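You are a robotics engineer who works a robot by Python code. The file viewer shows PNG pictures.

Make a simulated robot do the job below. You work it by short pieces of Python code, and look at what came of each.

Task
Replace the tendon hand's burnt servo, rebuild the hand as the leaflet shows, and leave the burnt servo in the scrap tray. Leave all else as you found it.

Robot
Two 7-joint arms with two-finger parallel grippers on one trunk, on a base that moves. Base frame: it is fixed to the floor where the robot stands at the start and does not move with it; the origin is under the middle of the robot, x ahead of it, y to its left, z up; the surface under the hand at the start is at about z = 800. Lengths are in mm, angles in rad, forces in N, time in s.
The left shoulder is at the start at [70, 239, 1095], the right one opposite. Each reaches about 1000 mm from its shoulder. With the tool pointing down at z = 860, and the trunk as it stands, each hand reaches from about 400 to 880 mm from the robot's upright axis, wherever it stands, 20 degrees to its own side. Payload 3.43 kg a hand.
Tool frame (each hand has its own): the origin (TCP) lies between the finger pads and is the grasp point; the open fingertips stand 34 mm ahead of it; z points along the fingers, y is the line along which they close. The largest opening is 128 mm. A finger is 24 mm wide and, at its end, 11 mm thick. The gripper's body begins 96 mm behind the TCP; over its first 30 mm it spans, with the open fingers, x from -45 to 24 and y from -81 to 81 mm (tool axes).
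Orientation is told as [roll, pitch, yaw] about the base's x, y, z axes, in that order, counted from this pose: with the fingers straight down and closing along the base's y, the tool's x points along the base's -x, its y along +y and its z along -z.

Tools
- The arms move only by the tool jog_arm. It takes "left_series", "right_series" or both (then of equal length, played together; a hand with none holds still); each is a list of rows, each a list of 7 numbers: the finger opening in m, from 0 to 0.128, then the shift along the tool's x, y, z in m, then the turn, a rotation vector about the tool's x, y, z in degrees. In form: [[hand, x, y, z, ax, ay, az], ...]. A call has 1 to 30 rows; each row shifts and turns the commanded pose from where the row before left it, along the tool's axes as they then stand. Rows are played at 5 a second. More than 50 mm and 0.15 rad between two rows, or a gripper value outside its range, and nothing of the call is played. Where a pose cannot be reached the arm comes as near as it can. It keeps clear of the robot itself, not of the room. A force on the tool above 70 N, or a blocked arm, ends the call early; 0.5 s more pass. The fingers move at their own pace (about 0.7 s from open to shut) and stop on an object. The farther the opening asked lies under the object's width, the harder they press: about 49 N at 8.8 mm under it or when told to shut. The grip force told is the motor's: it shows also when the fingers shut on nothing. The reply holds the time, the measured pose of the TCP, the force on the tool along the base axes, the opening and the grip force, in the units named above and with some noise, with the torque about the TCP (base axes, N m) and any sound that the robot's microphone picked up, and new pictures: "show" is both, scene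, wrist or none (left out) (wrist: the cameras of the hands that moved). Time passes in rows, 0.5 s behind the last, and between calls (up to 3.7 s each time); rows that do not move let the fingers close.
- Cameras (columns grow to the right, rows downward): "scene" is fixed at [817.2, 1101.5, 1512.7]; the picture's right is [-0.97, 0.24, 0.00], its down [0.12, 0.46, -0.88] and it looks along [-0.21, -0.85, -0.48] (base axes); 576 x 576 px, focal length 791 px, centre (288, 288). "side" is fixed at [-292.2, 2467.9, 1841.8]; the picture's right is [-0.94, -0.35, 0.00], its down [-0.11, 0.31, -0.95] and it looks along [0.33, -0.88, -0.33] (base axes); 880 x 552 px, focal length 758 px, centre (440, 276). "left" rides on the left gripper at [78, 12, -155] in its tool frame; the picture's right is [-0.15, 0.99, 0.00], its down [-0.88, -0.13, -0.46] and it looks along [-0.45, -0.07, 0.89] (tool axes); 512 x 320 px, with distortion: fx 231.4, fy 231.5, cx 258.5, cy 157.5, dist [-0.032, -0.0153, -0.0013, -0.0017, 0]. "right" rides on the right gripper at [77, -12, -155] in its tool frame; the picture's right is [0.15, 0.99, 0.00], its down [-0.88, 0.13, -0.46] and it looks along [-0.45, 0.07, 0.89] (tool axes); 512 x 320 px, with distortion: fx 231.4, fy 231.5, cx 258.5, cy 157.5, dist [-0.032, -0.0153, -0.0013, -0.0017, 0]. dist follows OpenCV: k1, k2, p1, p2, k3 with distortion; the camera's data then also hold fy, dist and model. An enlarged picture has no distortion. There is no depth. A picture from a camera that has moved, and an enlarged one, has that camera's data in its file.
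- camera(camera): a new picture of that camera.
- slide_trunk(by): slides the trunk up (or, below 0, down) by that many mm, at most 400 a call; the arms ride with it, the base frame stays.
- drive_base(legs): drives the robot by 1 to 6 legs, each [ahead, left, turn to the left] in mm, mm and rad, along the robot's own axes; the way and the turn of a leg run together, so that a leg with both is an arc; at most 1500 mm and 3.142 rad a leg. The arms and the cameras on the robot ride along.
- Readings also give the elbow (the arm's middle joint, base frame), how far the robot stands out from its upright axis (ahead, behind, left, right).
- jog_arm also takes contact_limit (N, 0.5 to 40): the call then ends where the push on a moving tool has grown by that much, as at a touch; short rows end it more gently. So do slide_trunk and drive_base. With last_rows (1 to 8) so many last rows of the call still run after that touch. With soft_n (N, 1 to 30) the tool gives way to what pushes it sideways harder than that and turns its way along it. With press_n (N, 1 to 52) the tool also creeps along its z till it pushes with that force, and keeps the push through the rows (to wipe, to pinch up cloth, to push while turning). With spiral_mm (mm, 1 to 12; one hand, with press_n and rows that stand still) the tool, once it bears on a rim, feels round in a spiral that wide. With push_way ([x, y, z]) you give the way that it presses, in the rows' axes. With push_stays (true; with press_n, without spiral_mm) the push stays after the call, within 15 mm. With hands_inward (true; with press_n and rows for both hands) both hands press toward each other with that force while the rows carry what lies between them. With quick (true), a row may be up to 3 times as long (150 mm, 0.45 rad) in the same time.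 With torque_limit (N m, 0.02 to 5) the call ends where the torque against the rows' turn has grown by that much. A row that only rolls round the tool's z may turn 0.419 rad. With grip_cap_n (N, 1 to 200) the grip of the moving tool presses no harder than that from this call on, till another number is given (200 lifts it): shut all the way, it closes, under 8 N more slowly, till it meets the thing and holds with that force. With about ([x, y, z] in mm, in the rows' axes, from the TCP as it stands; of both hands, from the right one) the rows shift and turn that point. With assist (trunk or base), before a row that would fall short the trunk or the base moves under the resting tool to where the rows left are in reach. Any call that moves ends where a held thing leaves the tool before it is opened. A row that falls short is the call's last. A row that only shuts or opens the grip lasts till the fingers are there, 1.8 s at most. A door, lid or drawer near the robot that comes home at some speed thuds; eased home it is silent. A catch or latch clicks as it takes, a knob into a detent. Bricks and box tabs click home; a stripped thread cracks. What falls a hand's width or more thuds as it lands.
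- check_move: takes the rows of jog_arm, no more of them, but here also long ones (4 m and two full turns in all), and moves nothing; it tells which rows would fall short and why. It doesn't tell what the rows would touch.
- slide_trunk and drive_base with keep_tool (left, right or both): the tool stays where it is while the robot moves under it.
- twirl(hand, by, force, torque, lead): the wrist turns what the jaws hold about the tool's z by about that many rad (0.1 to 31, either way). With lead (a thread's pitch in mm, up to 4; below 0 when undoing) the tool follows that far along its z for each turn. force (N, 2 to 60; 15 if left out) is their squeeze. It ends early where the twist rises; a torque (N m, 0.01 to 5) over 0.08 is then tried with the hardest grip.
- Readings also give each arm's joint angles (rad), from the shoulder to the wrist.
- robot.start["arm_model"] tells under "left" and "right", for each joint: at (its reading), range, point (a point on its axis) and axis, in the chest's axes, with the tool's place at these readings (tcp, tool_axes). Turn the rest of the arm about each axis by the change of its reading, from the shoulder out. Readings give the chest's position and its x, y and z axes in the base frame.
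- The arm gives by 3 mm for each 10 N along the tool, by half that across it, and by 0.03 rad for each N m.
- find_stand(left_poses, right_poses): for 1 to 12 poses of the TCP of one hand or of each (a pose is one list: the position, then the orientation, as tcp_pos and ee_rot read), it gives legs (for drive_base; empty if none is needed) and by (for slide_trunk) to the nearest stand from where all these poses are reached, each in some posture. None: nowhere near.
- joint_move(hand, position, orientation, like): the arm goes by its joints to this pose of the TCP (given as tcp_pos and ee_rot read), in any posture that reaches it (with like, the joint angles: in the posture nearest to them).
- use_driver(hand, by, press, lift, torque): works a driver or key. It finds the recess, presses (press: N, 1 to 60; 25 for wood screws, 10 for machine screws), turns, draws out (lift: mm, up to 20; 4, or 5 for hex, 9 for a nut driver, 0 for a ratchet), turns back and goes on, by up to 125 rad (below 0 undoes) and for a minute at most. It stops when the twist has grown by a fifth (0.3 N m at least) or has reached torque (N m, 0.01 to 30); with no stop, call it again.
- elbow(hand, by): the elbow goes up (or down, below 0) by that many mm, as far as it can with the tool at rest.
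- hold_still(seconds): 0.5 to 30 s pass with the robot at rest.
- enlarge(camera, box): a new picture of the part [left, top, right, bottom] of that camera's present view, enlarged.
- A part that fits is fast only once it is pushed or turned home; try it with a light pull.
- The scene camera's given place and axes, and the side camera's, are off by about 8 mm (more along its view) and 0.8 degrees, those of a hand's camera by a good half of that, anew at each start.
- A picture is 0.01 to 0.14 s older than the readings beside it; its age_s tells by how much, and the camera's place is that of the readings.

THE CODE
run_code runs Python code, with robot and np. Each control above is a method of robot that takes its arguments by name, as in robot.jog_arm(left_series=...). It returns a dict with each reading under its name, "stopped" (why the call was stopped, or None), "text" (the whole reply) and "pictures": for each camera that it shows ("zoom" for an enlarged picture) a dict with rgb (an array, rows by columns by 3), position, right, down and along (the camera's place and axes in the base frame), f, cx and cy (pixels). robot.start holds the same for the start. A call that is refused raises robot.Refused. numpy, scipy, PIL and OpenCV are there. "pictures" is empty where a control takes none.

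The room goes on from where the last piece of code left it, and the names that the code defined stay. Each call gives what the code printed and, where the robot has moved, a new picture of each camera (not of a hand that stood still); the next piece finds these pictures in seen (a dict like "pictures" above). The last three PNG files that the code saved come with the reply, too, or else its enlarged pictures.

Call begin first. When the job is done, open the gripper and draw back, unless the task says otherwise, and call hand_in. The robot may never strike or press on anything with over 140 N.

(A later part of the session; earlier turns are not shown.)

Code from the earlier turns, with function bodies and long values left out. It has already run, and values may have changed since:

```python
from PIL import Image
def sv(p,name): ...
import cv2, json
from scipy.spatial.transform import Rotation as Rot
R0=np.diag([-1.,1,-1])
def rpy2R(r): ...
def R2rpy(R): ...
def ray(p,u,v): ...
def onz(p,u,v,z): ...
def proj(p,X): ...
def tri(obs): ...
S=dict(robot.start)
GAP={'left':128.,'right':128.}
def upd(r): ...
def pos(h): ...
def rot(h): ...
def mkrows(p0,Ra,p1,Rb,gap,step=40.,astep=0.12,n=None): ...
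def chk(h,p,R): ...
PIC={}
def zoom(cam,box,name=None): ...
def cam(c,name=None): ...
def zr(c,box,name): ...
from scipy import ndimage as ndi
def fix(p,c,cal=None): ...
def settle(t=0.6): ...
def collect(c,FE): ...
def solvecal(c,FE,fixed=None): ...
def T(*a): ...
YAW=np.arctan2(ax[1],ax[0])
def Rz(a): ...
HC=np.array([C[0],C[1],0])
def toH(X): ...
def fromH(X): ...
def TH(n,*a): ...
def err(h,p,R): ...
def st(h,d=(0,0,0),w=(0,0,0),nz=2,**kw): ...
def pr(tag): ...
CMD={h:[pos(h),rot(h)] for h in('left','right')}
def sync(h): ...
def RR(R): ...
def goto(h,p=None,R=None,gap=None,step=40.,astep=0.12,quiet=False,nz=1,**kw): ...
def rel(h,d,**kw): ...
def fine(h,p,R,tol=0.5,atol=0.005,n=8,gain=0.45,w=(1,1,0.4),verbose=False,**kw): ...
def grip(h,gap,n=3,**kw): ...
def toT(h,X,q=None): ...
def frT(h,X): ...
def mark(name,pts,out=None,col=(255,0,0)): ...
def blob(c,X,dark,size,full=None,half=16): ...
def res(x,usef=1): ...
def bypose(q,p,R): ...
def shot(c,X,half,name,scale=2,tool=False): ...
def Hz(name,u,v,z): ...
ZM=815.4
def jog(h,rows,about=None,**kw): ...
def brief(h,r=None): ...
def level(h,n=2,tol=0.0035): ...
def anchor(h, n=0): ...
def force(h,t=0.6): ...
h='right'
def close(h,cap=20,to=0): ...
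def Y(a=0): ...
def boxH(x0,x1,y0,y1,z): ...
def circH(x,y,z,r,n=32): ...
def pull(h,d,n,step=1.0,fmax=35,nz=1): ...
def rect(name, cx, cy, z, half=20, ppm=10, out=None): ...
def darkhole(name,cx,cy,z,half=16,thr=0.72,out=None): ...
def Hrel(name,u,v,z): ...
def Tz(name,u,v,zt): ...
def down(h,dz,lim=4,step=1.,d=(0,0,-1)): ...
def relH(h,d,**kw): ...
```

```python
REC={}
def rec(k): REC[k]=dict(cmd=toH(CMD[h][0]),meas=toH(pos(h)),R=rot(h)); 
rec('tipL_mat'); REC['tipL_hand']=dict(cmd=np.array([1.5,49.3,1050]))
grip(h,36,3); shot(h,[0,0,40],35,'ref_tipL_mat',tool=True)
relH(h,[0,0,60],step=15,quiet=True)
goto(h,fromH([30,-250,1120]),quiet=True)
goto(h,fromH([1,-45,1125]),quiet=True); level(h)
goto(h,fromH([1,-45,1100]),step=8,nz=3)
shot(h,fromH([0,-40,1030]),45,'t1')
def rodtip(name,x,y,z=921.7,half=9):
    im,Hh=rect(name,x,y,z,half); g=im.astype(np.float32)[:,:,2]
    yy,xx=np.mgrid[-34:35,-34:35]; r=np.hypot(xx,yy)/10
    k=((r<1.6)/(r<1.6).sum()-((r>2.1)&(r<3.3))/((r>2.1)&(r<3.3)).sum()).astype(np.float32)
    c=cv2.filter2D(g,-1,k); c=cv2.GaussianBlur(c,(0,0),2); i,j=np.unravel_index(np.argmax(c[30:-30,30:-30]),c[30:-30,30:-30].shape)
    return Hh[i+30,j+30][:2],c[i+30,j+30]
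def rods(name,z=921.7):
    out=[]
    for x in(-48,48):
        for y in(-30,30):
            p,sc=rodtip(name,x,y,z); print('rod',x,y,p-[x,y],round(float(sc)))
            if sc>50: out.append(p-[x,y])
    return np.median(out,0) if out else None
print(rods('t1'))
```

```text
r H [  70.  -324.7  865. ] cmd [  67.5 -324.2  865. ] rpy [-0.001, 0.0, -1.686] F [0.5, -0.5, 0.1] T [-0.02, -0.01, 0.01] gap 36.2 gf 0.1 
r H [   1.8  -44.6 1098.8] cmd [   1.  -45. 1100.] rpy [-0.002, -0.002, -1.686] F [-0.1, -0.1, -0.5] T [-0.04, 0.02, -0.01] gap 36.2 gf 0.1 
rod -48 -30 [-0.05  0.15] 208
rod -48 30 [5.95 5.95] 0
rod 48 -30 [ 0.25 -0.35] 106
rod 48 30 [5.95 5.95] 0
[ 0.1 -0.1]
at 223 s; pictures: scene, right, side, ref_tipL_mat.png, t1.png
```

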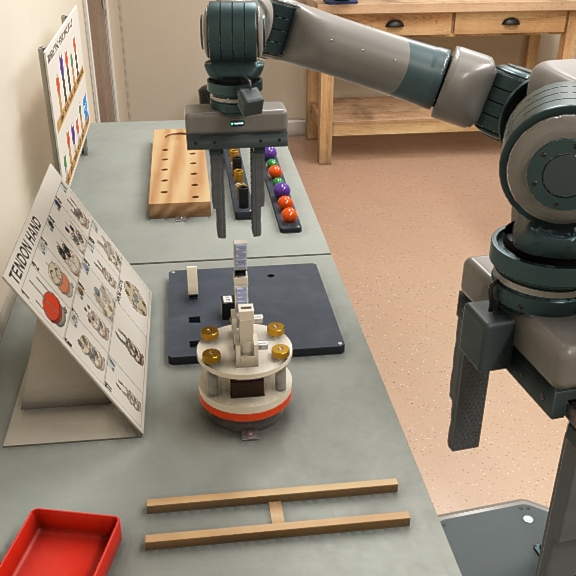

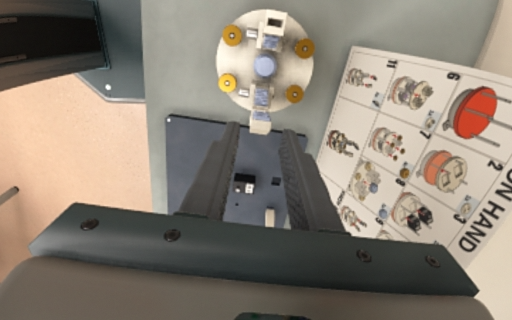

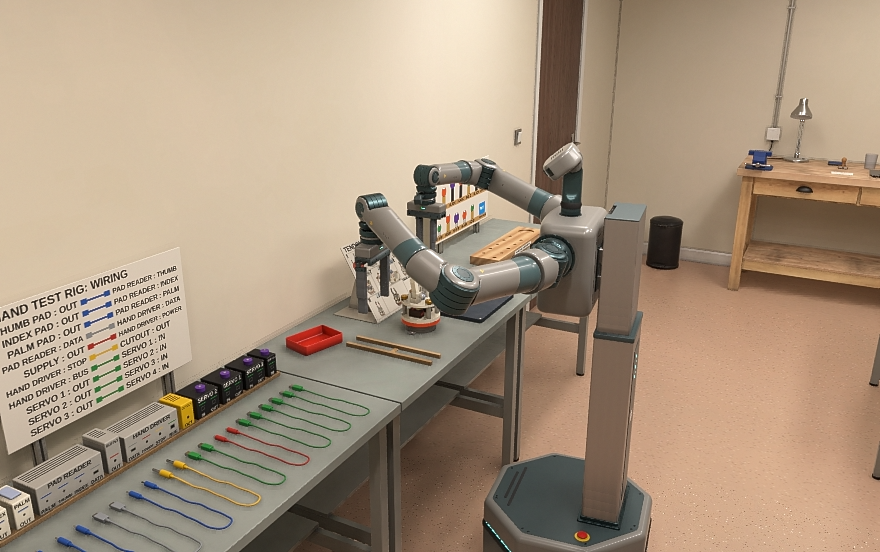

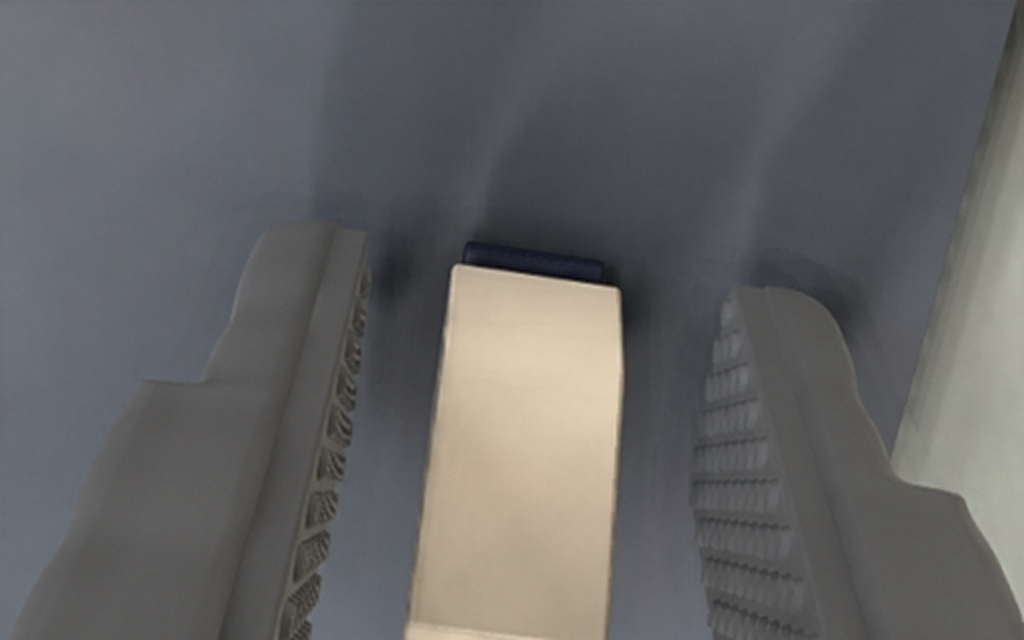

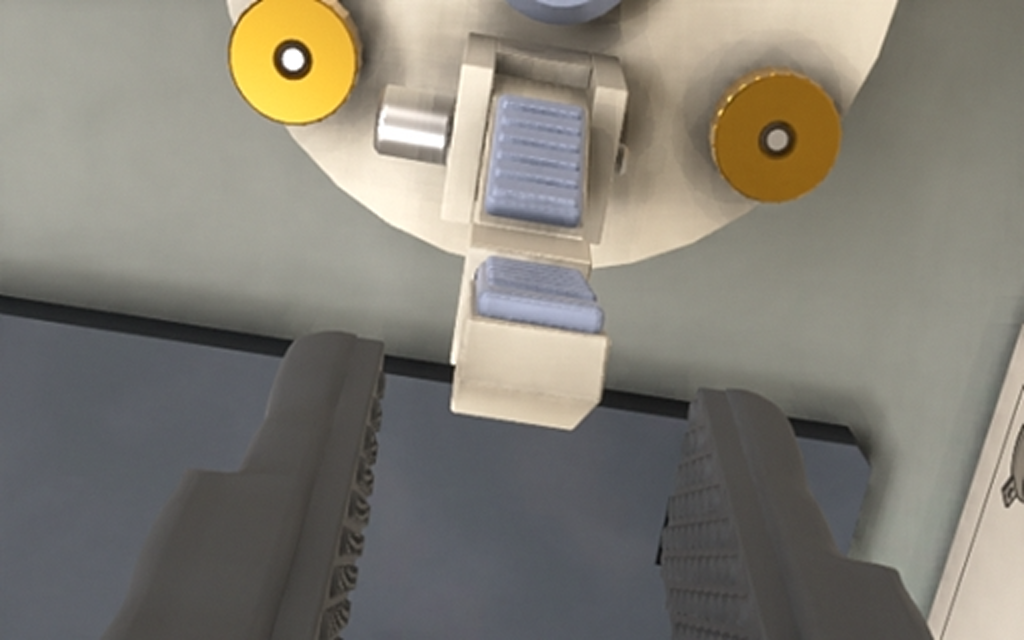

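```python
goto(h,fromH([0.3,-47,1100]),quiet=True)
goto(h,fromH([0.3,-47,1050]),step=10,contact_limit=5,nz=2)
close(h,30); print(force(h)); rec('tipR_hand')
shot(h,[0,0,40],40,'ref_tipR',tool=True); print(rods('ref_tipR'))
pull(h,[0,0,1],6,2,nz=1)
rel(h,[0,0,13],step=5,nz=2,quiet=True); shot(h,[0,0,50],35,'ref_tipR25',tool=True)
if S['right_finger_gap']>15:
    goto(h,fromH([0,-47,1120]),quiet=True)
    goto(h,fromH([50,-380,1080]),quiet=True)
    goto(h,fromH([67.5,-395,935]),quiet=True); level(h)
    goto(h,fromH([67.5,-395,910]),step=8,nz=3)
    shot(h,fromH([67,-395,ZM]),25,'b'); c=darkhole('b',67,-395,ZM)
```

```text
r H [   1.   -47.  1049.8] cmd [   0.3  -47.  1050. ] rpy [0.0, -0.002, -1.686] F [0.7, -0.4, -0.9] T [-0.01, 0.01, -0.03] gap 36.2 gf 0.0 
r H [   0.5  -47.3 1049.5] cmd [   0.3  -47.  1050. ] rpy [0.004, 0.001, -1.686] F [-0.2, 0.3, -0.1] T [-0.01, 0.02, 0.01] gap 17.1 gf 28.2 
[ 0.06 -0.21  0.64]
rod -48 -30 [-2.65 -3.15] 33
rod -48 30 [5.95 5.95] 0
rod 48 -30 [0.65 0.75] 104
rod 48 30 [5.95 5.95] 0
[0.65 0.75]
0 H [   2.   -46.1 1051.5] cmd [   0.3  -47.  1052. ] F(H) [-0.2  0.2 -1.8] T [-0.01  0.02  0.01] gap 17.1
1 H [   1.7  -46.3 1051.7] cmd [   0.3  -47.  1054. ] F(H) [-1.6  0.7 -4.8] T [0.06 0.05 0.03] gap 17.1
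2 H [   0.8  -46.5 1053.5] cmd [   0.3  -47.  1056. ] F(H) [-1.2  0.8 -8.9] T [ 0.05  0.01 -0.02] gap 17.1
3 H [   2.   -46.5 1052.9] cmd [   0.3  -47.  1058. ] F(H) [-1.2  0.9 -9.5] T [0.07 0.11 0.  ] gap 17.1
4 H [   1.3  -47.5 1058.4] cmd [   0.3  -47.  1060. ] F(H) [-0.6  0.2 -1.8] T [0.02 0.   0.01] gap 17.1
  extra {'heard': 'pop'}
5 H [   0.9  -46.5 1060.8] cmd [   0.3  -47.  1062. ] F(H) [ 0.4 -0.1  0. ] T [ 0.01 -0.03  0.  ] gap 17.1
r H [  71.2 -393.7  910. ] cmd [  67.5 -395.   910. ] rpy [-0.008, -0.006, -1.686] F [0.7, -0.9, -0.1] T [0.03, 0.01, -0.02] gap 17.1 gf 28.8 
hole [  64.35 -395.6 ] size [15.4  7.5]
at 243 s; pictures: scene, right, side, ref_tipR.png, ref_tipR25.png, b.png
```

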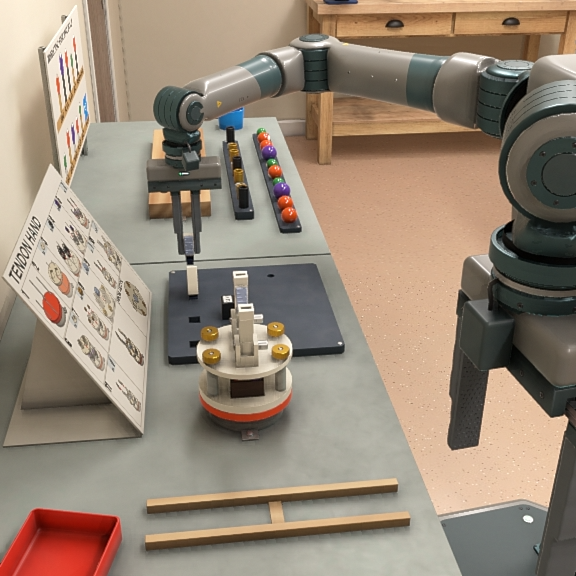

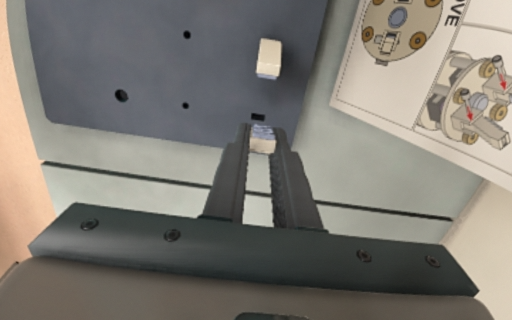

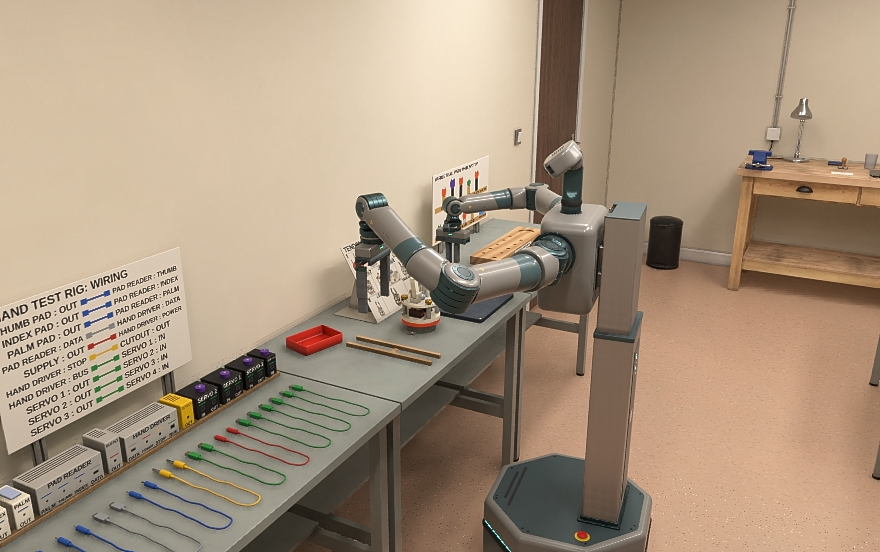

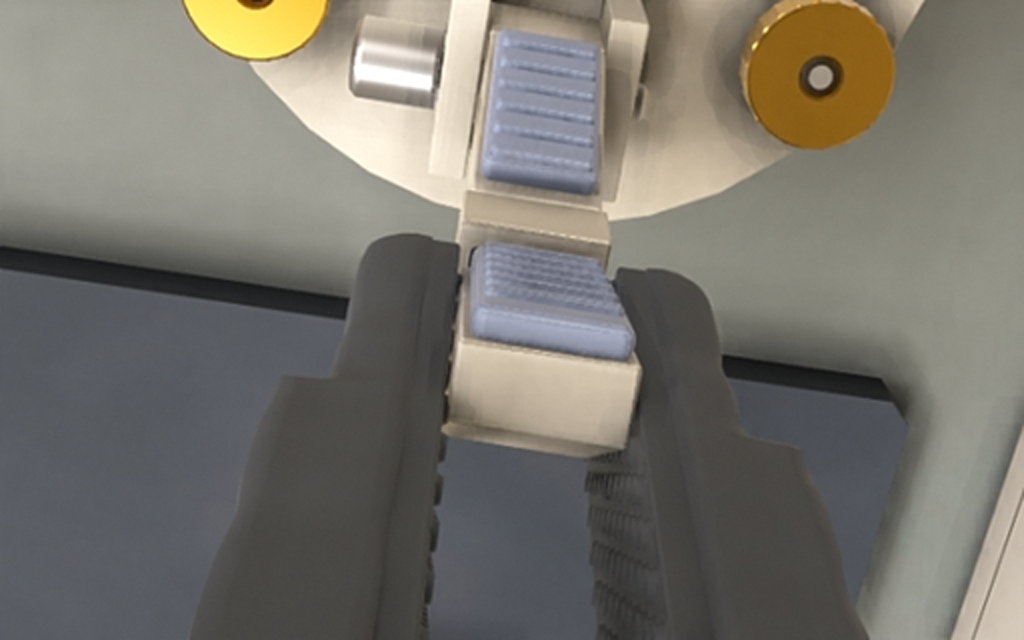

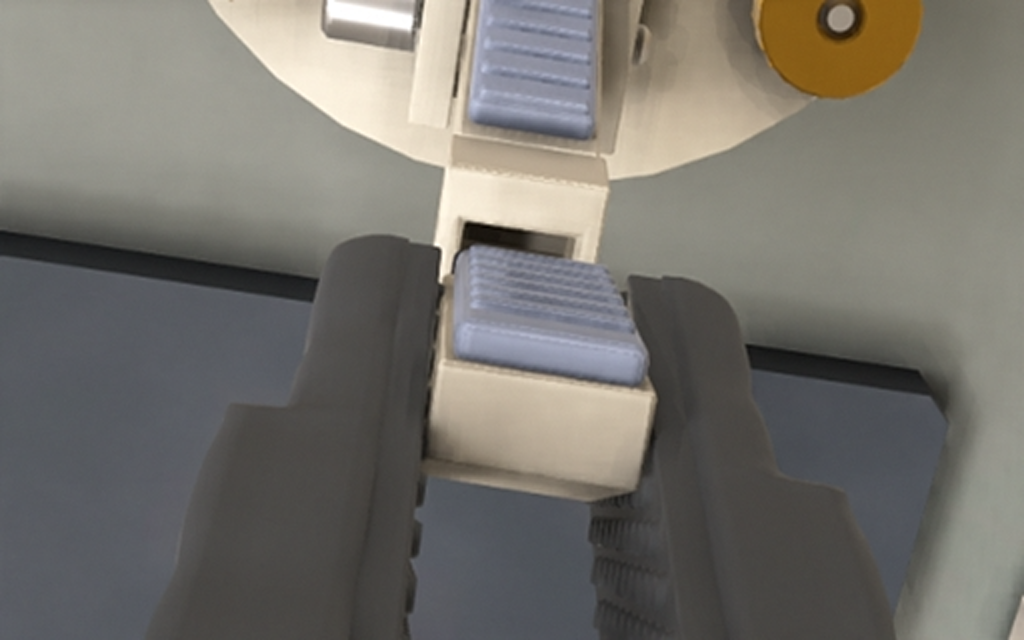

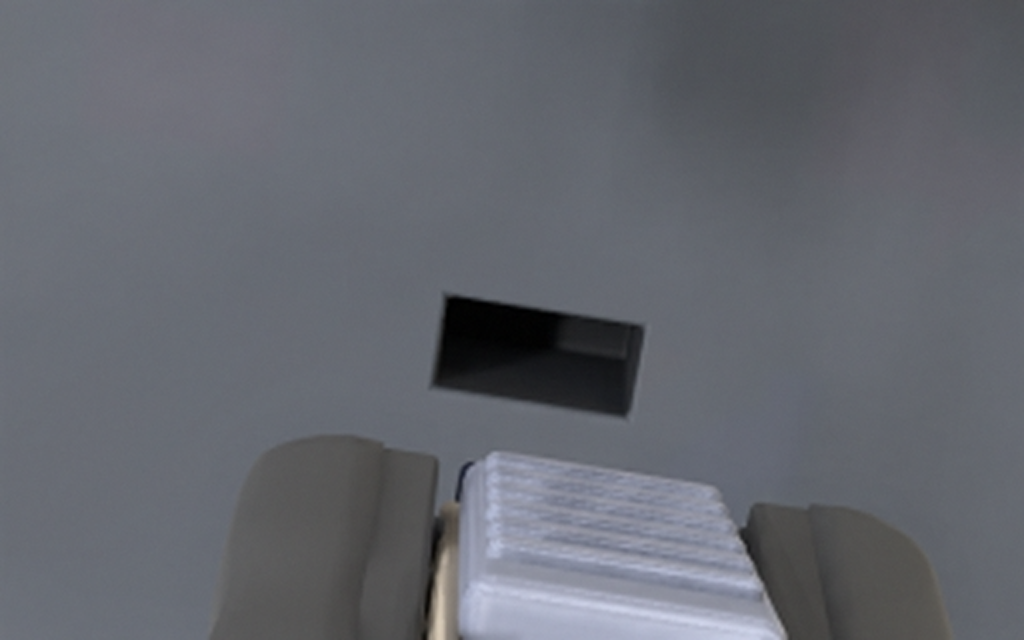

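```python
print([Hrel('ref_tipR25',u,v,1000) for u,v in[(459,219),(587,235)]],[Hrel('ref_tipR25',u,v,1000) for u,v in[(446,168),(608,187)]])
def level(h,n=2,tol=0.005):
    R=CMD[h][1]
    for i in range(n):
        a=err(h,CMD[h][0],R)[1]
        if np.linalg.norm(a)<tol: break
        goto(h,None,Rot.from_rotvec(a*0.6).as_matrix()@R,quiet=True,nz=2); CMD[h][1]=R
    return err(h,CMD[h][0],R)[1]
def aim(c,off):
    # command xy (hand axes) that puts the tool point off over c
    return np.array(c)[:2]-(Rz(-YAW)@rot(h)@np.array(off,float))[:2]
def insert(xy,zrim,depth,lim=4,offs=((0,0),(0,-1),(0,1),(1,0),(-1,0)),slack=2.5,clear=3):
    z0=toH(CMD[h][0])[2]
    goto(h,fromH([*xy,z0]),quiet=True)
    goto(h,fromH([*xy,zrim+clear]),step=6,contact_limit=lim,quiet=True,nz=2)
    for o in offs:
        z=toH(CMD[h][0])[2]
        goto(h,fromH([xy[0]+o[0],xy[1]+o[1],z]),quiet=True,nz=2)
        r=goto(h,fromH([xy[0]+o[0],xy[1]+o[1],zrim-depth-4]),step=1,contact_limit=lim,quiet=True); 
        z=pos(h)[2]; print('try',o,'z',z,'F',S[h+'_contact_force'])
        if z<zrim-slack: brief(h); return True
        relH(h,[0,0,2.5],quiet=True)
    return False
_g=goto
def goto(h,p=None,R=None,gap=None,step=40.,astep=0.12,quiet=False,nz=1,**kw):
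    if gap is not None: GAP[h]=gap
    p=CMD[h][0] if p is None else np.array(p,float)
    R=CMD[h][1] if R is None else RR(R)
    rows=mkrows(CMD[h][0],CMD[h][1],p,R,GAP[h],step,astep)+[[GAP[h]/1000,0,0,0,0,0,0]]*nz
    while rows:
        r=jog(h,rows[:30],**kw); rows=rows[30:]
        if r['stopped']: print('TOUCH' if 'as much as was asked' in r['stopped'] else 'STOP '+r['stopped']);break
    if not quiet: brief(h)
    return r
oy=np.mean([Hrel('ref_tipR25',u,v,1000)[1] for u,v in[(459,219),(587,235)]])-3.2
xy=aim(c,[oy,0,60]); print(oy,xy)
print(insert(xy,875.5,10)); print(force(h))
shot('scene',fromH([67,-395,835]),45,'sc',scale=1)
```

```text
[array([-7.4,  1.6]), array([8.17, 1.99])] [array([-9.83,  7.6 ]), array([9.61, 8.27])]
-1.4070298939441317 [  64.83 -393.83]
TOUCH
try (0, 0) z 865.4 F [0.1, -1.3, 0.0]
r H [  67.2 -393.3  865.4] cmd [  64.8 -393.8  865.4] rpy [-0.006, -0.007, -1.688] F [0.1, -1.3, 0.0] T [-0.05, -0.01, 0.0] gap 17.1 gf 28.7 STOPPED
True
[ 0.31 -1.    0.31]
at 250 s; pictures: scene, right, side, sc.png
```

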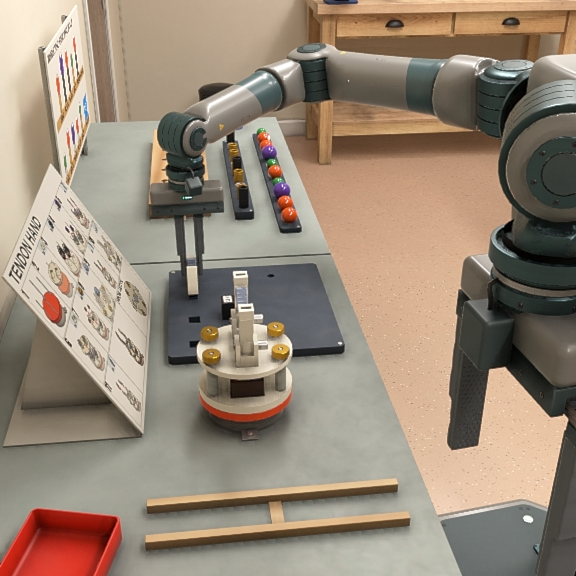

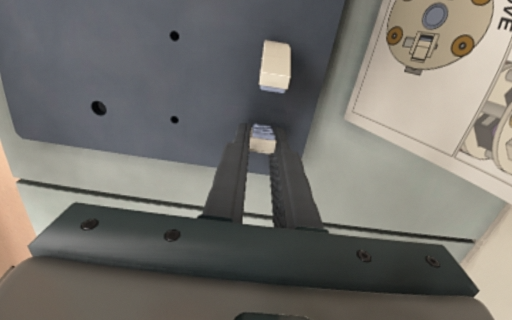

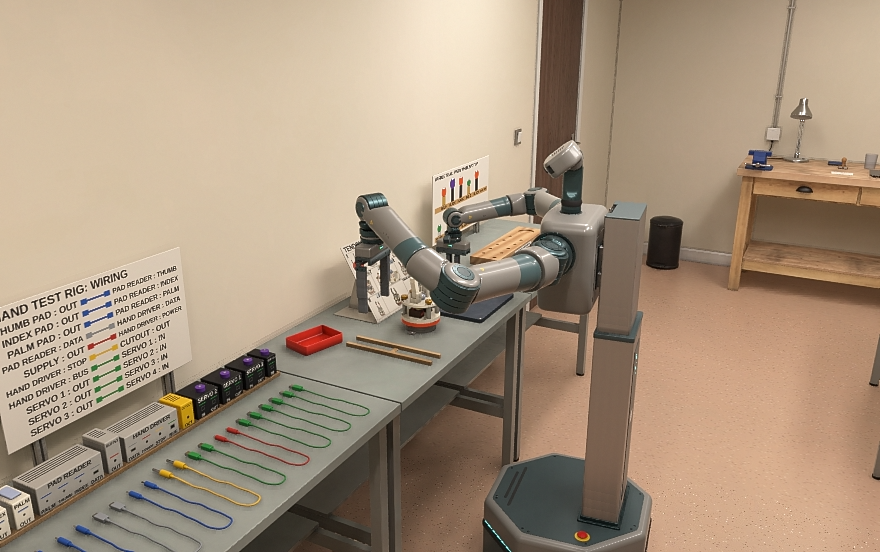

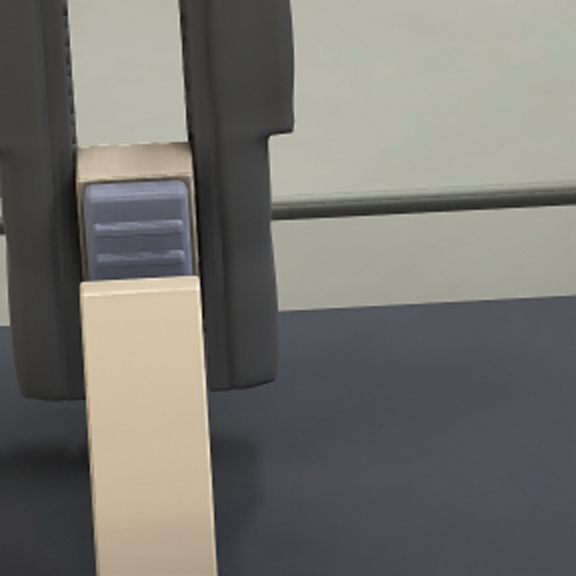

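```python
rec('tipR_mat'); grip(h,36,3); shot(h,[0,0,40],35,'ref_tipR_mat',tool=True)
relH(h,[0,0,80],step=15,quiet=True)
def RP(a): return Rz(YAW)@Rot.from_euler('y',-a).as_matrix()@Rz(-np.pi)@R0
print(Rz(-YAW)@RP(np.pi/2))
goto(h,fromH([-40,-300,1000]),Y(-np.pi*0.75),quiet=True)
goto(h,fromH([-60,-250,1000]),RP(0))
def chkpath(h,poses):
    p,R=CMD[h]; rows=[]
    for P,Q in poses:
        Q=RR(Q); rows+=mkrows(p,R,np.array(P,float),Q,GAP[h],80,0.3); p,R=np.array(P,float),Q
    print(len(rows),robot.check_move(**{h+'_series':rows})['text'])
chkpath(h,[(fromH([-90,-150,1000]),RP(np.pi/2)),(fromH([-110,36,1000]),RP(np.pi/2)),(fromH([-110,36,937]),RP(np.pi/2)),(fromH([-50,36,937]),RP(np.pi/2))])
print(S['right_joint angles'])
import os
os.remove('ref_tipR_mat.png')
```

```text
r H [  67.1 -393.2  865.5] cmd [  64.8 -393.8  865.4] rpy [-0.007, 0.0, -1.684] F [-0.1, -0.2, 0.2] T [-0.02, 0.0, 0.0] gap 36.0 gf 0.0 
[[ 0. -0.  1.]
 [ 0. -1.  0.]
 [ 1.  0. -0.]]
r H [ -56.  -247.5  999.6] cmd [ -60. -250. 1000.] rpy [0.006, -0.004, 3.019] F [-0.3, 0.4, -0.5] T [-0.03, 0.0, 0.0] gap 36.0 gf 0.1 
11 right hand would fall short: row 2, 3, 4, 5, 6, 7, 8, 9, 10, 11 (row 2: joint 4 at its end (1 is at the shoulder); short by 6.0 mm and 0.105 rad; another posture of the arm reaches the last pose; with assist the robot looks for a place from which the rows are in reach)
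[1.709, 0.979, -1.564, 2.199, -1.436, 1.627, 1.346]
at 257 s; pictures: scene, right, side, 479_zoom.png
```

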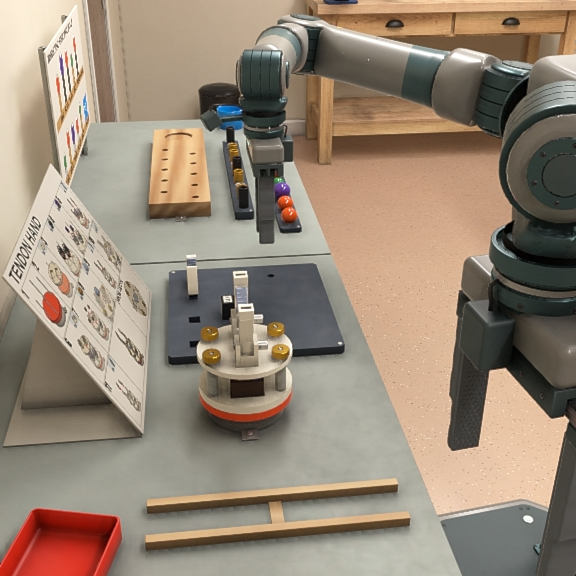

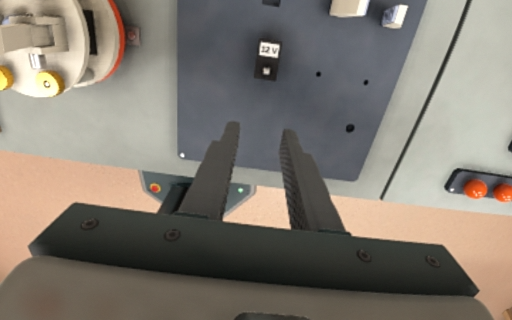

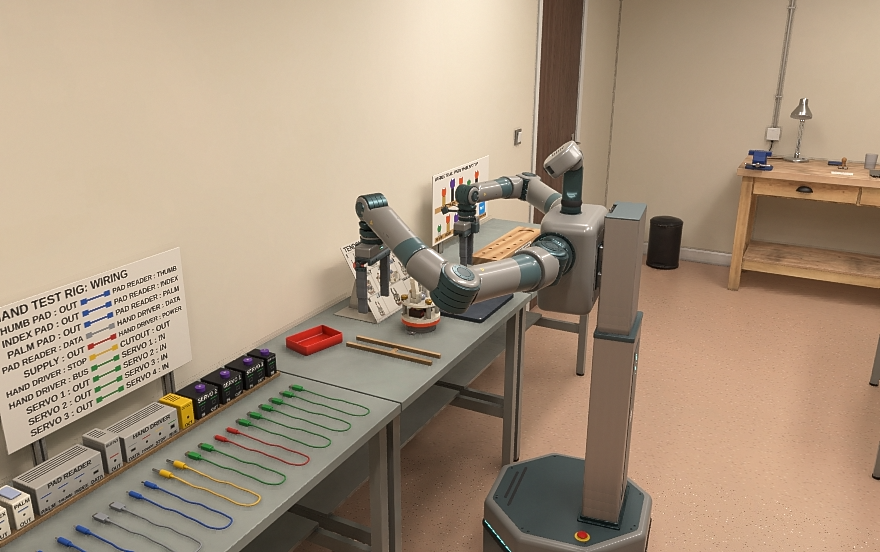

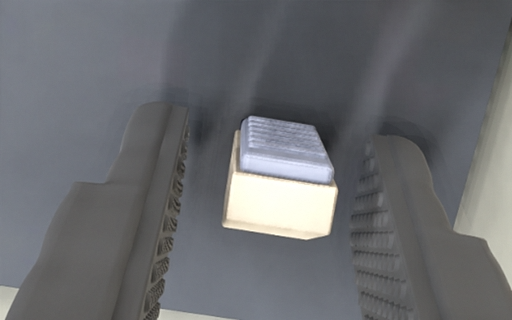

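```python
def trunk(by):
    p0={k:pos(k) for k in CMD}
    r=upd(robot.slide_trunk(by=by)); settle()
    for k in CMD: CMD[k][0]=pos(k)
    print(r['stopped'],S['chest position'],S['trunk travel left (down, up)'])
trunk(130)
goto(h,fromH([-40,-250,960]),RP(0))
chkpath(h,[(fromH([-60,-170,950]),RP(0.8)),(fromH([-115,-100,950]),RP(1.2)),(fromH([-115,36,937]),RP(np.pi/2)),(fromH([-50,36,937]),RP(np.pi/2)),(fromH([-110,-36,937]),RP(np.pi/2)),(fromH([-50,-36,937]),RP(np.pi/2))])
```

```text
None [64.7, 202.8, 1307.9] [-789.0, 151.0]
r H [ -41.1 -250.3  960. ] cmd [ -40. -250.  960.] rpy [0.006, -0.004, 3.021] F [0.6, 0.3, -0.9] T [0.01, 0.01, -0.02] gap 36.0 gf 0.0 
11 right hand would fall short: row 4, 5, 6, 7, 8, 9, 10, 11 (row 4: joint 3, 4, 5 at its end (1 is at the shoulder); short by 21.0 mm and 0.105 rad; another posture of the arm reaches the last pose; with assist the robot looks for a place from which the rows are in reach)
at 262 s; pictures: scene, right, left, side
```

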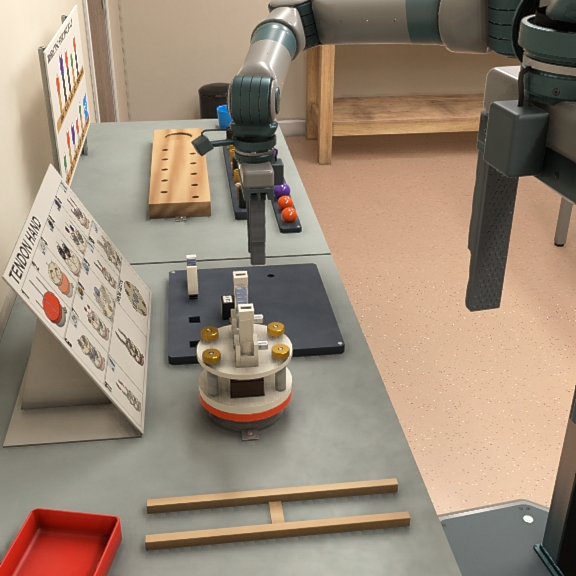

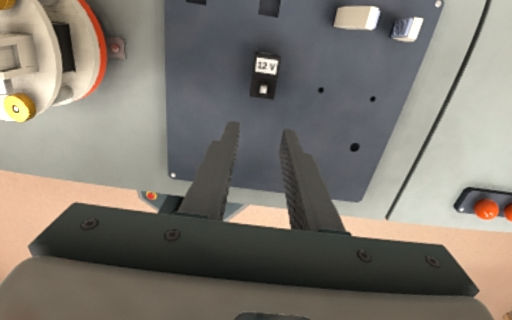

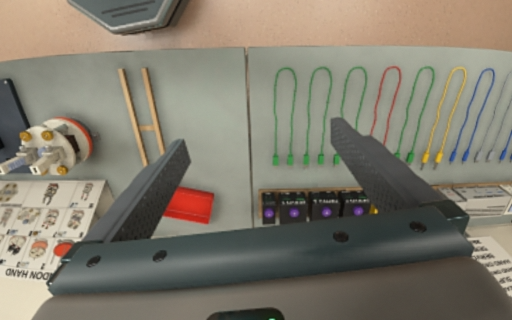

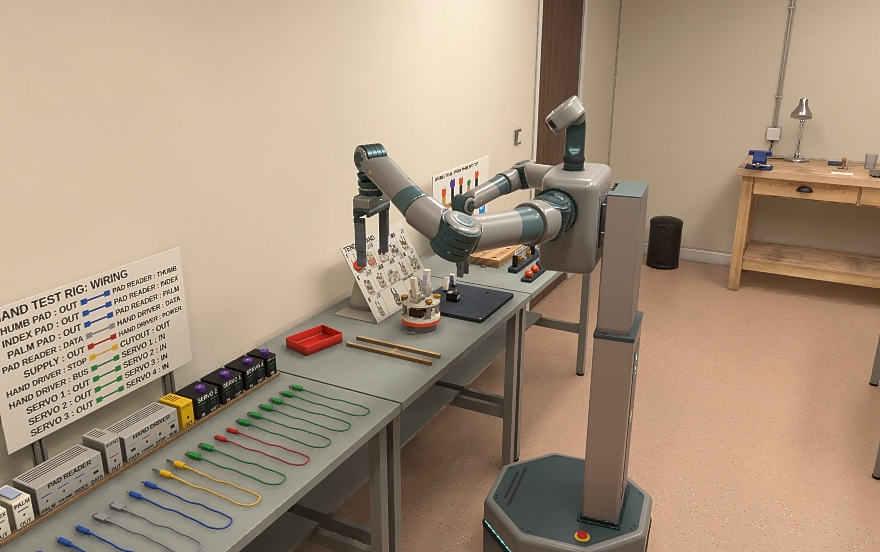

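```python
AM=robot.start['arm_model']
def fk(h,q):
    m=AM[h]; R=np.eye(3); t=np.zeros(3); pts=[];axs=[]
    for i in range(7):
        a=np.array(m['axis'][i]);p=np.array(m['point'][i]); pts.append(R@p+t);axs.append(R@a)
        Ri=Rot.from_rotvec(a/np.linalg.norm(a)*(q[i]-m['at'][i])).as_matrix()
        t=R@(p-Ri@p)+t; R=R@Ri
    return R@np.array(m['tcp'])+t,R@np.array(m['tool_axes']).T,np.array(pts),np.array(axs)
def ikstep(h,q,p,R,it=30):
    lo,hi=np.array(AM[h]['range']).T; q=np.array(q,float)
    for k in range(it):
        P,Q,pts,axs=fk(h,q); e=np.r_[(p-P)/300,Rot.from_matrix(R@Q.T).as_rotvec()]
        if np.linalg.norm(e)<1e-3: break
        J=np.r_[np.cross(axs,P-pts).T/300,axs.T]
        w=np.ones(7)
        for _ in range(3):
            Jw=J*w; dq=w*(Jw.T@np.linalg.solve(Jw@Jw.T+1e-3*np.eye(6),e))
            bad=((q+dq<lo)|(q+dq>hi))&(w>0)
            if not bad.any():break
            w[bad]=0
        q=np.clip(q+dq*min(1,0.3/np.abs(dq).max()),lo,hi)
    return q,np.linalg.norm(e)
def simpath(h,poses,chest,q=None,verbose=True):
    q=np.array(S[h+'_joint angles']) if q is None else q; chest=np.array(chest,float)
    p,R,_,_=fk(h,q); p=p+chest; worst=0
    for P,Q in poses:
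        Q=RR(Q); rv=Rot.from_matrix(R.T@Q).as_rotvec(); n=max(2,int(np.linalg.norm(P-p)/30),int(np.linalg.norm(rv)/0.12))
        for i in range(1,n+1):
            q,e=ikstep(h,q,p+(P-p)*i/n-chest,R@Rot.from_rotvec(rv*i/n).as_matrix()); worst=max(worst,e)
        p,R=P,Q
        if verbose: print('  ',toH(P).round(0),q.round(2),round(e,3),'elbow',(fk(h,q)[2][3]+chest).round(0))
    return worst
print(fk(h,S['right_joint angles'])[0]+S['chest position'],pos(h))
path=[(fromH([-12,-394,880]),RP(0)),(fromH([-40,-250,960]),RP(0)),(fromH([-60,-170,960]),RP(0.8)),(fromH([-115,-100,950]),RP(1.2)),(fromH([-115,36,937]),RP(np.pi/2)),(fromH([-50,36,937]),RP(np.pi/2)),(fromH([-110,-36,937]),RP(np.pi/2)),(fromH([-50,-36,937]),RP(np.pi/2))]
for ch in([-85,203,1178],[-135,203,1178],[-135,203,1080]):
    print(ch); simpath(h,path,ch)
```

```text
[551.54 -76.29 964.93] [554.9 -75.3 960. ]
[-85, 203, 1178]
   [ -12. -394.  880.] [ 1.51  0.93 -1.65  1.46 -1.59  1.44  0.65] 0.0 elbow [ 262. -362. 1159.]
   [ -40. -250.  960.] [ 1.62  0.76 -1.61  1.63 -1.53  1.57  0.98] 0.0 elbow [ 313. -310. 1195.]
   [ -60. -170.  960.] [ 1.56  0.74 -1.73  2.22 -2.48  1.51  1.69] 0.0 elbow [ 318. -304. 1170.]
   [-115. -100.  950.] [ 1.73  0.32 -2.28  2.36 -2.84  1.85  2.36] 0.0 elbow [ 393. -148. 1225.]
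   [-115.   36.  937.] [ 1.77 -0.28 -2.52  1.99 -2.64  1.97  2.75] 0.04 elbow [ 384.   98. 1234.]
   [-50.  36. 937.] [ 1.74 -0.2  -2.54  1.85 -2.77  1.87  2.65] 0.0 elbow [ 395.   64. 1223.]
   [-110.  -36.  937.] [ 1.8  -0.11 -2.55  2.12 -2.76  1.94  2.73] 0.113 elbow [ 400.   26. 1248.]
   [-50. -36. 937.] [ 1.77 -0.1  -2.55  1.99 -2.76  1.91  2.69] 0.08 elbow [ 402.   21. 1238.]
[-135, 203, 1178]
   [ -12. -394.  880.] [ 1.51  0.81 -1.64  1.23 -1.57  1.45  0.53] 0.0 elbow [ 248. -327. 1156.]
   [ -40. -250.  960.] [ 1.62  0.67 -1.61  1.41 -1.53  1.57  0.86] 0.0 elbow [ 286. -279. 1195.]
   [ -60. -170.  960.] [ 1.57  0.71 -1.73  2.07 -2.46  1.41  1.61] 0.0 elbow [ 276. -293. 1173.]
   [-115. -100.  950.] [ 1.79  0.31 -2.32  2.23 -2.83  1.68  2.35] 0.001 elbow [ 340. -148. 1248.]
   [-115.   36.  937.] [ 1.67 -0.14 -2.44  1.88 -2.86  1.95  2.54] 0.0 elbow [ 352.   43. 1199.]
   [-50.  36. 937.] [ 1.7  -0.13 -2.5   1.72 -2.86  1.75  2.54] 0.0 elbow [ 352.   38. 1210.]
   [-110.  -36.  937.] [ 1.73 -0.07 -2.56  2.01 -2.86  1.96  2.66] 0.019 elbow [ 355.   10. 1223.]
   [-50. -36. 937.] [ 1.75 -0.04 -2.56  1.86 -2.86  1.78  2.62] 0.048 elbow [ 355.   -2. 1231.]
[-135, 203, 1080]
   [ -12. -394.  880.] [ 1.64  0.82 -1.61  1.24 -1.53  1.61  0.54] 0.0 elbow [ 246. -328. 1102.]
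   [ -40. -250.  960.] [ 1.75  0.65 -1.57  1.37 -1.45  1.71  0.84] 0.0 elbow [ 285. -271. 1145.]
   [ -60. -170.  960.] [ 1.73  0.72 -1.66  2.07 -2.25  1.46  1.53] 0.0 elbow [ 271. -295. 1134.]
   [-115. -100.  950.] [ 1.64  0.51 -1.81  2.3  -2.79  1.8   1.88] 0.0 elbow [ 318. -221. 1102.]
   [-115.   36.  937.] [ 1.83 -0.05 -2.28  2.01 -2.81  1.95  2.4 ] 0.0 elbow [ 348.    9. 1169.]
   [-50.  36. 937.] [ 1.83 -0.02 -2.31  1.85 -2.85  1.76  2.37] 0.0 elbow [ 349.   -7. 1170.]
   [-110.  -36.  937.] [ 1.89  0.05 -2.4   2.15 -2.86  1.94  2.5 ] 0.0 elbow [ 345.  -37. 1193.]
   [-50. -36. 937.] [ 1.93  0.04 -2.48  1.99 -2.86  1.74  2.53] 0.0 elbow [ 340.  -36. 1208.]
at 262 s; pictures: none, as the robot has not moved
```

```python
def simq(h,poses,chest,q0):
    lo,hi=np.array(AM[h]['range']).T;q=np.array(q0); chest=np.array(chest,float)
    p,R,_,_=fk(h,q); p=p+chest; worst=0; marg=9
    for k,(P,Q) in enumerate(poses):
        Q=RR(Q); rv=Rot.from_matrix(R.T@Q).as_rotvec(); n=max(2,int(np.linalg.norm(P-p)/60),int(np.linalg.norm(rv)/0.25))
        for i in range(1,n+1):
            q,e=ikstep(h,q,p+(P-p)*i/n-chest,R@Rot.from_rotvec(rv*i/n).as_matrix(),12); worst=max(worst,e); marg=min(marg,np.min(np.minimum(q-lo,hi-q)))
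        p,R=P,Q
    return round(worst,3),round(marg,2)
for z in(1020,1100,1180):
  for x in(-130,-60,0):
    print(z,x,[(y,)+tuple(map(float,simq(h,path,[x,y,z],S['right_joint angles']))) for y in(-100,0,100)])
```

```text
1020 -130 [(-100, 0.621, 0.14), (0, 0.282, 0.02), (100, 0.001, 0.01)]
1020 -60 [(-100, 0.582, 0.09), (0, 0.315, 0.0), (100, 0.001, 0.01)]
1020 0 [(-100, 0.345, 0.03), (0, 0.174, 0.01), (100, 0.181, 0.02)]
1100 -130 [(-100, 0.613, 0.12), (0, 0.282, 0.0), (100, 0.001, 0.01)]
1100 -60 [(-100, 0.576, 0.06), (0, 0.299, 0.01), (100, 0.162, 0.0)]
1100 0 [(-100, 0.571, 0.03), (0, 0.322, 0.0), (100, 0.168, 0.0)]
1180 -130 [(-100, 0.565, 0.1), (0, 0.273, 0.01), (100, 0.001, 0.01)]
1180 -60 [(-100, 0.596, 0.04), (0, 0.274, 0.01), (100, 0.139, 0.0)]
1180 0 [(-100, 0.588, 0.07), (0, 0.373, 0.01), (100, 0.309, 0.0)]
at 262 s; pictures: none, as the robot has not moved
```

```python
goto(h,fromH([-60,-230,1130]),Y(-np.pi/2),quiet=True)
trunk(-130)
goto(h,fromH([-70,-150,1030]),Y(0),gap=26,quiet=True)
goto(h,fromH([-80,36,1030]),quiet=True); level(h)
goto(h,fromH([-36,36,1000]),step=10,quiet=True)
goto(h,fromH([-36,36,983]),step=8,nz=3)
shot(h,fromH([-30,30,930]),35,'p1'); print(rods('p1'))
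mark('p1',[boxH(-27.5,-14.5,30,42,933),boxH(-14.5,-9.5,21,50.5,943)],'p1')
```

```text
None [64.4, 202.5, 1178.8] [-659.0, 281.0]
r H [-33.2  35.4 982.1] cmd [-36.  36. 983.] rpy [-0.003, 0.002, -0.114] F [-0.2, 0.3, 0.0] T [0.03, -0.02, 0.01] gap 26.1 gf 0.2 
rod -48 -30 [-0.55  3.95] 45
rod -48 30 [0.35 1.85] 104
rod 48 -30 [5.95 5.95] 0
rod 48 30 [5.95 5.95] 0
[0.35 1.85]
at 276 s; pictures: scene, right, left, side, p1.png
```

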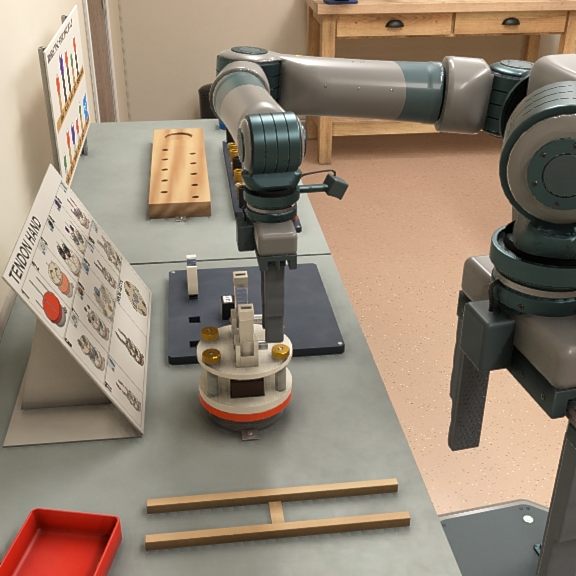

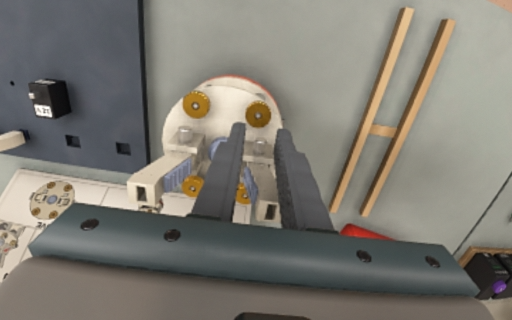

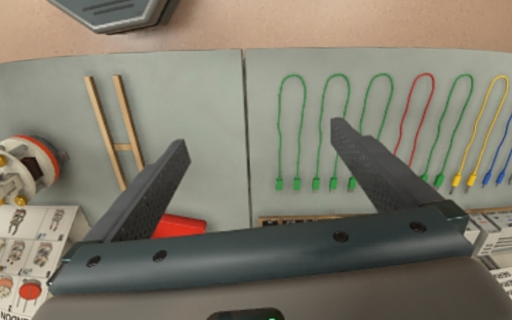

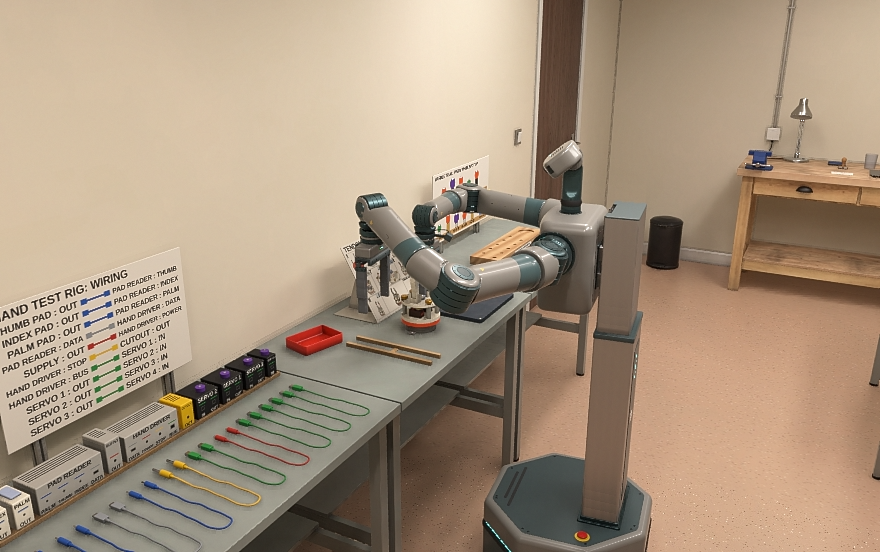

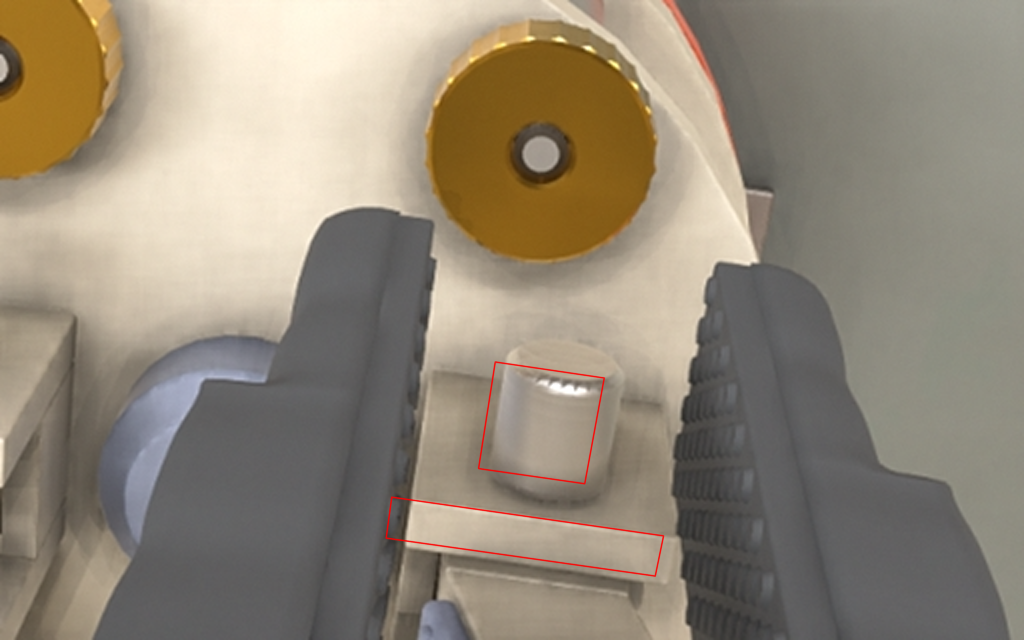

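```python
goto(h,fromH([-28.3,37.8,983]),quiet=True,step=4)
goto(h,fromH([-28.3,37.8,959.5]),step=4,contact_limit=4,nz=2)
shot(h,fromH([-30,36,930]),30,'p2'); print(rods('p2'))
shot('scene',fromH([-20,36,945]),45,'sc',scale=1)
```

```text
r H [-28.1  36.8 958.9] cmd [-28.3  37.8 959.5] rpy [-0.003, 0.002, -0.114] F [0.0, -0.3, -0.2] T [0.0, -0.01, -0.01] gap 26.1 gf 0.1 
rod -48 -30 [5.95 5.95] 0
rod -48 30 [0.85 2.15] 100
rod 48 -30 [5.95 5.95] 0
rod 48 30 [5.95 5.95] 0
[0.85 2.15]
at 279 s; pictures: scene, right, side, p2.png, sc.png
```

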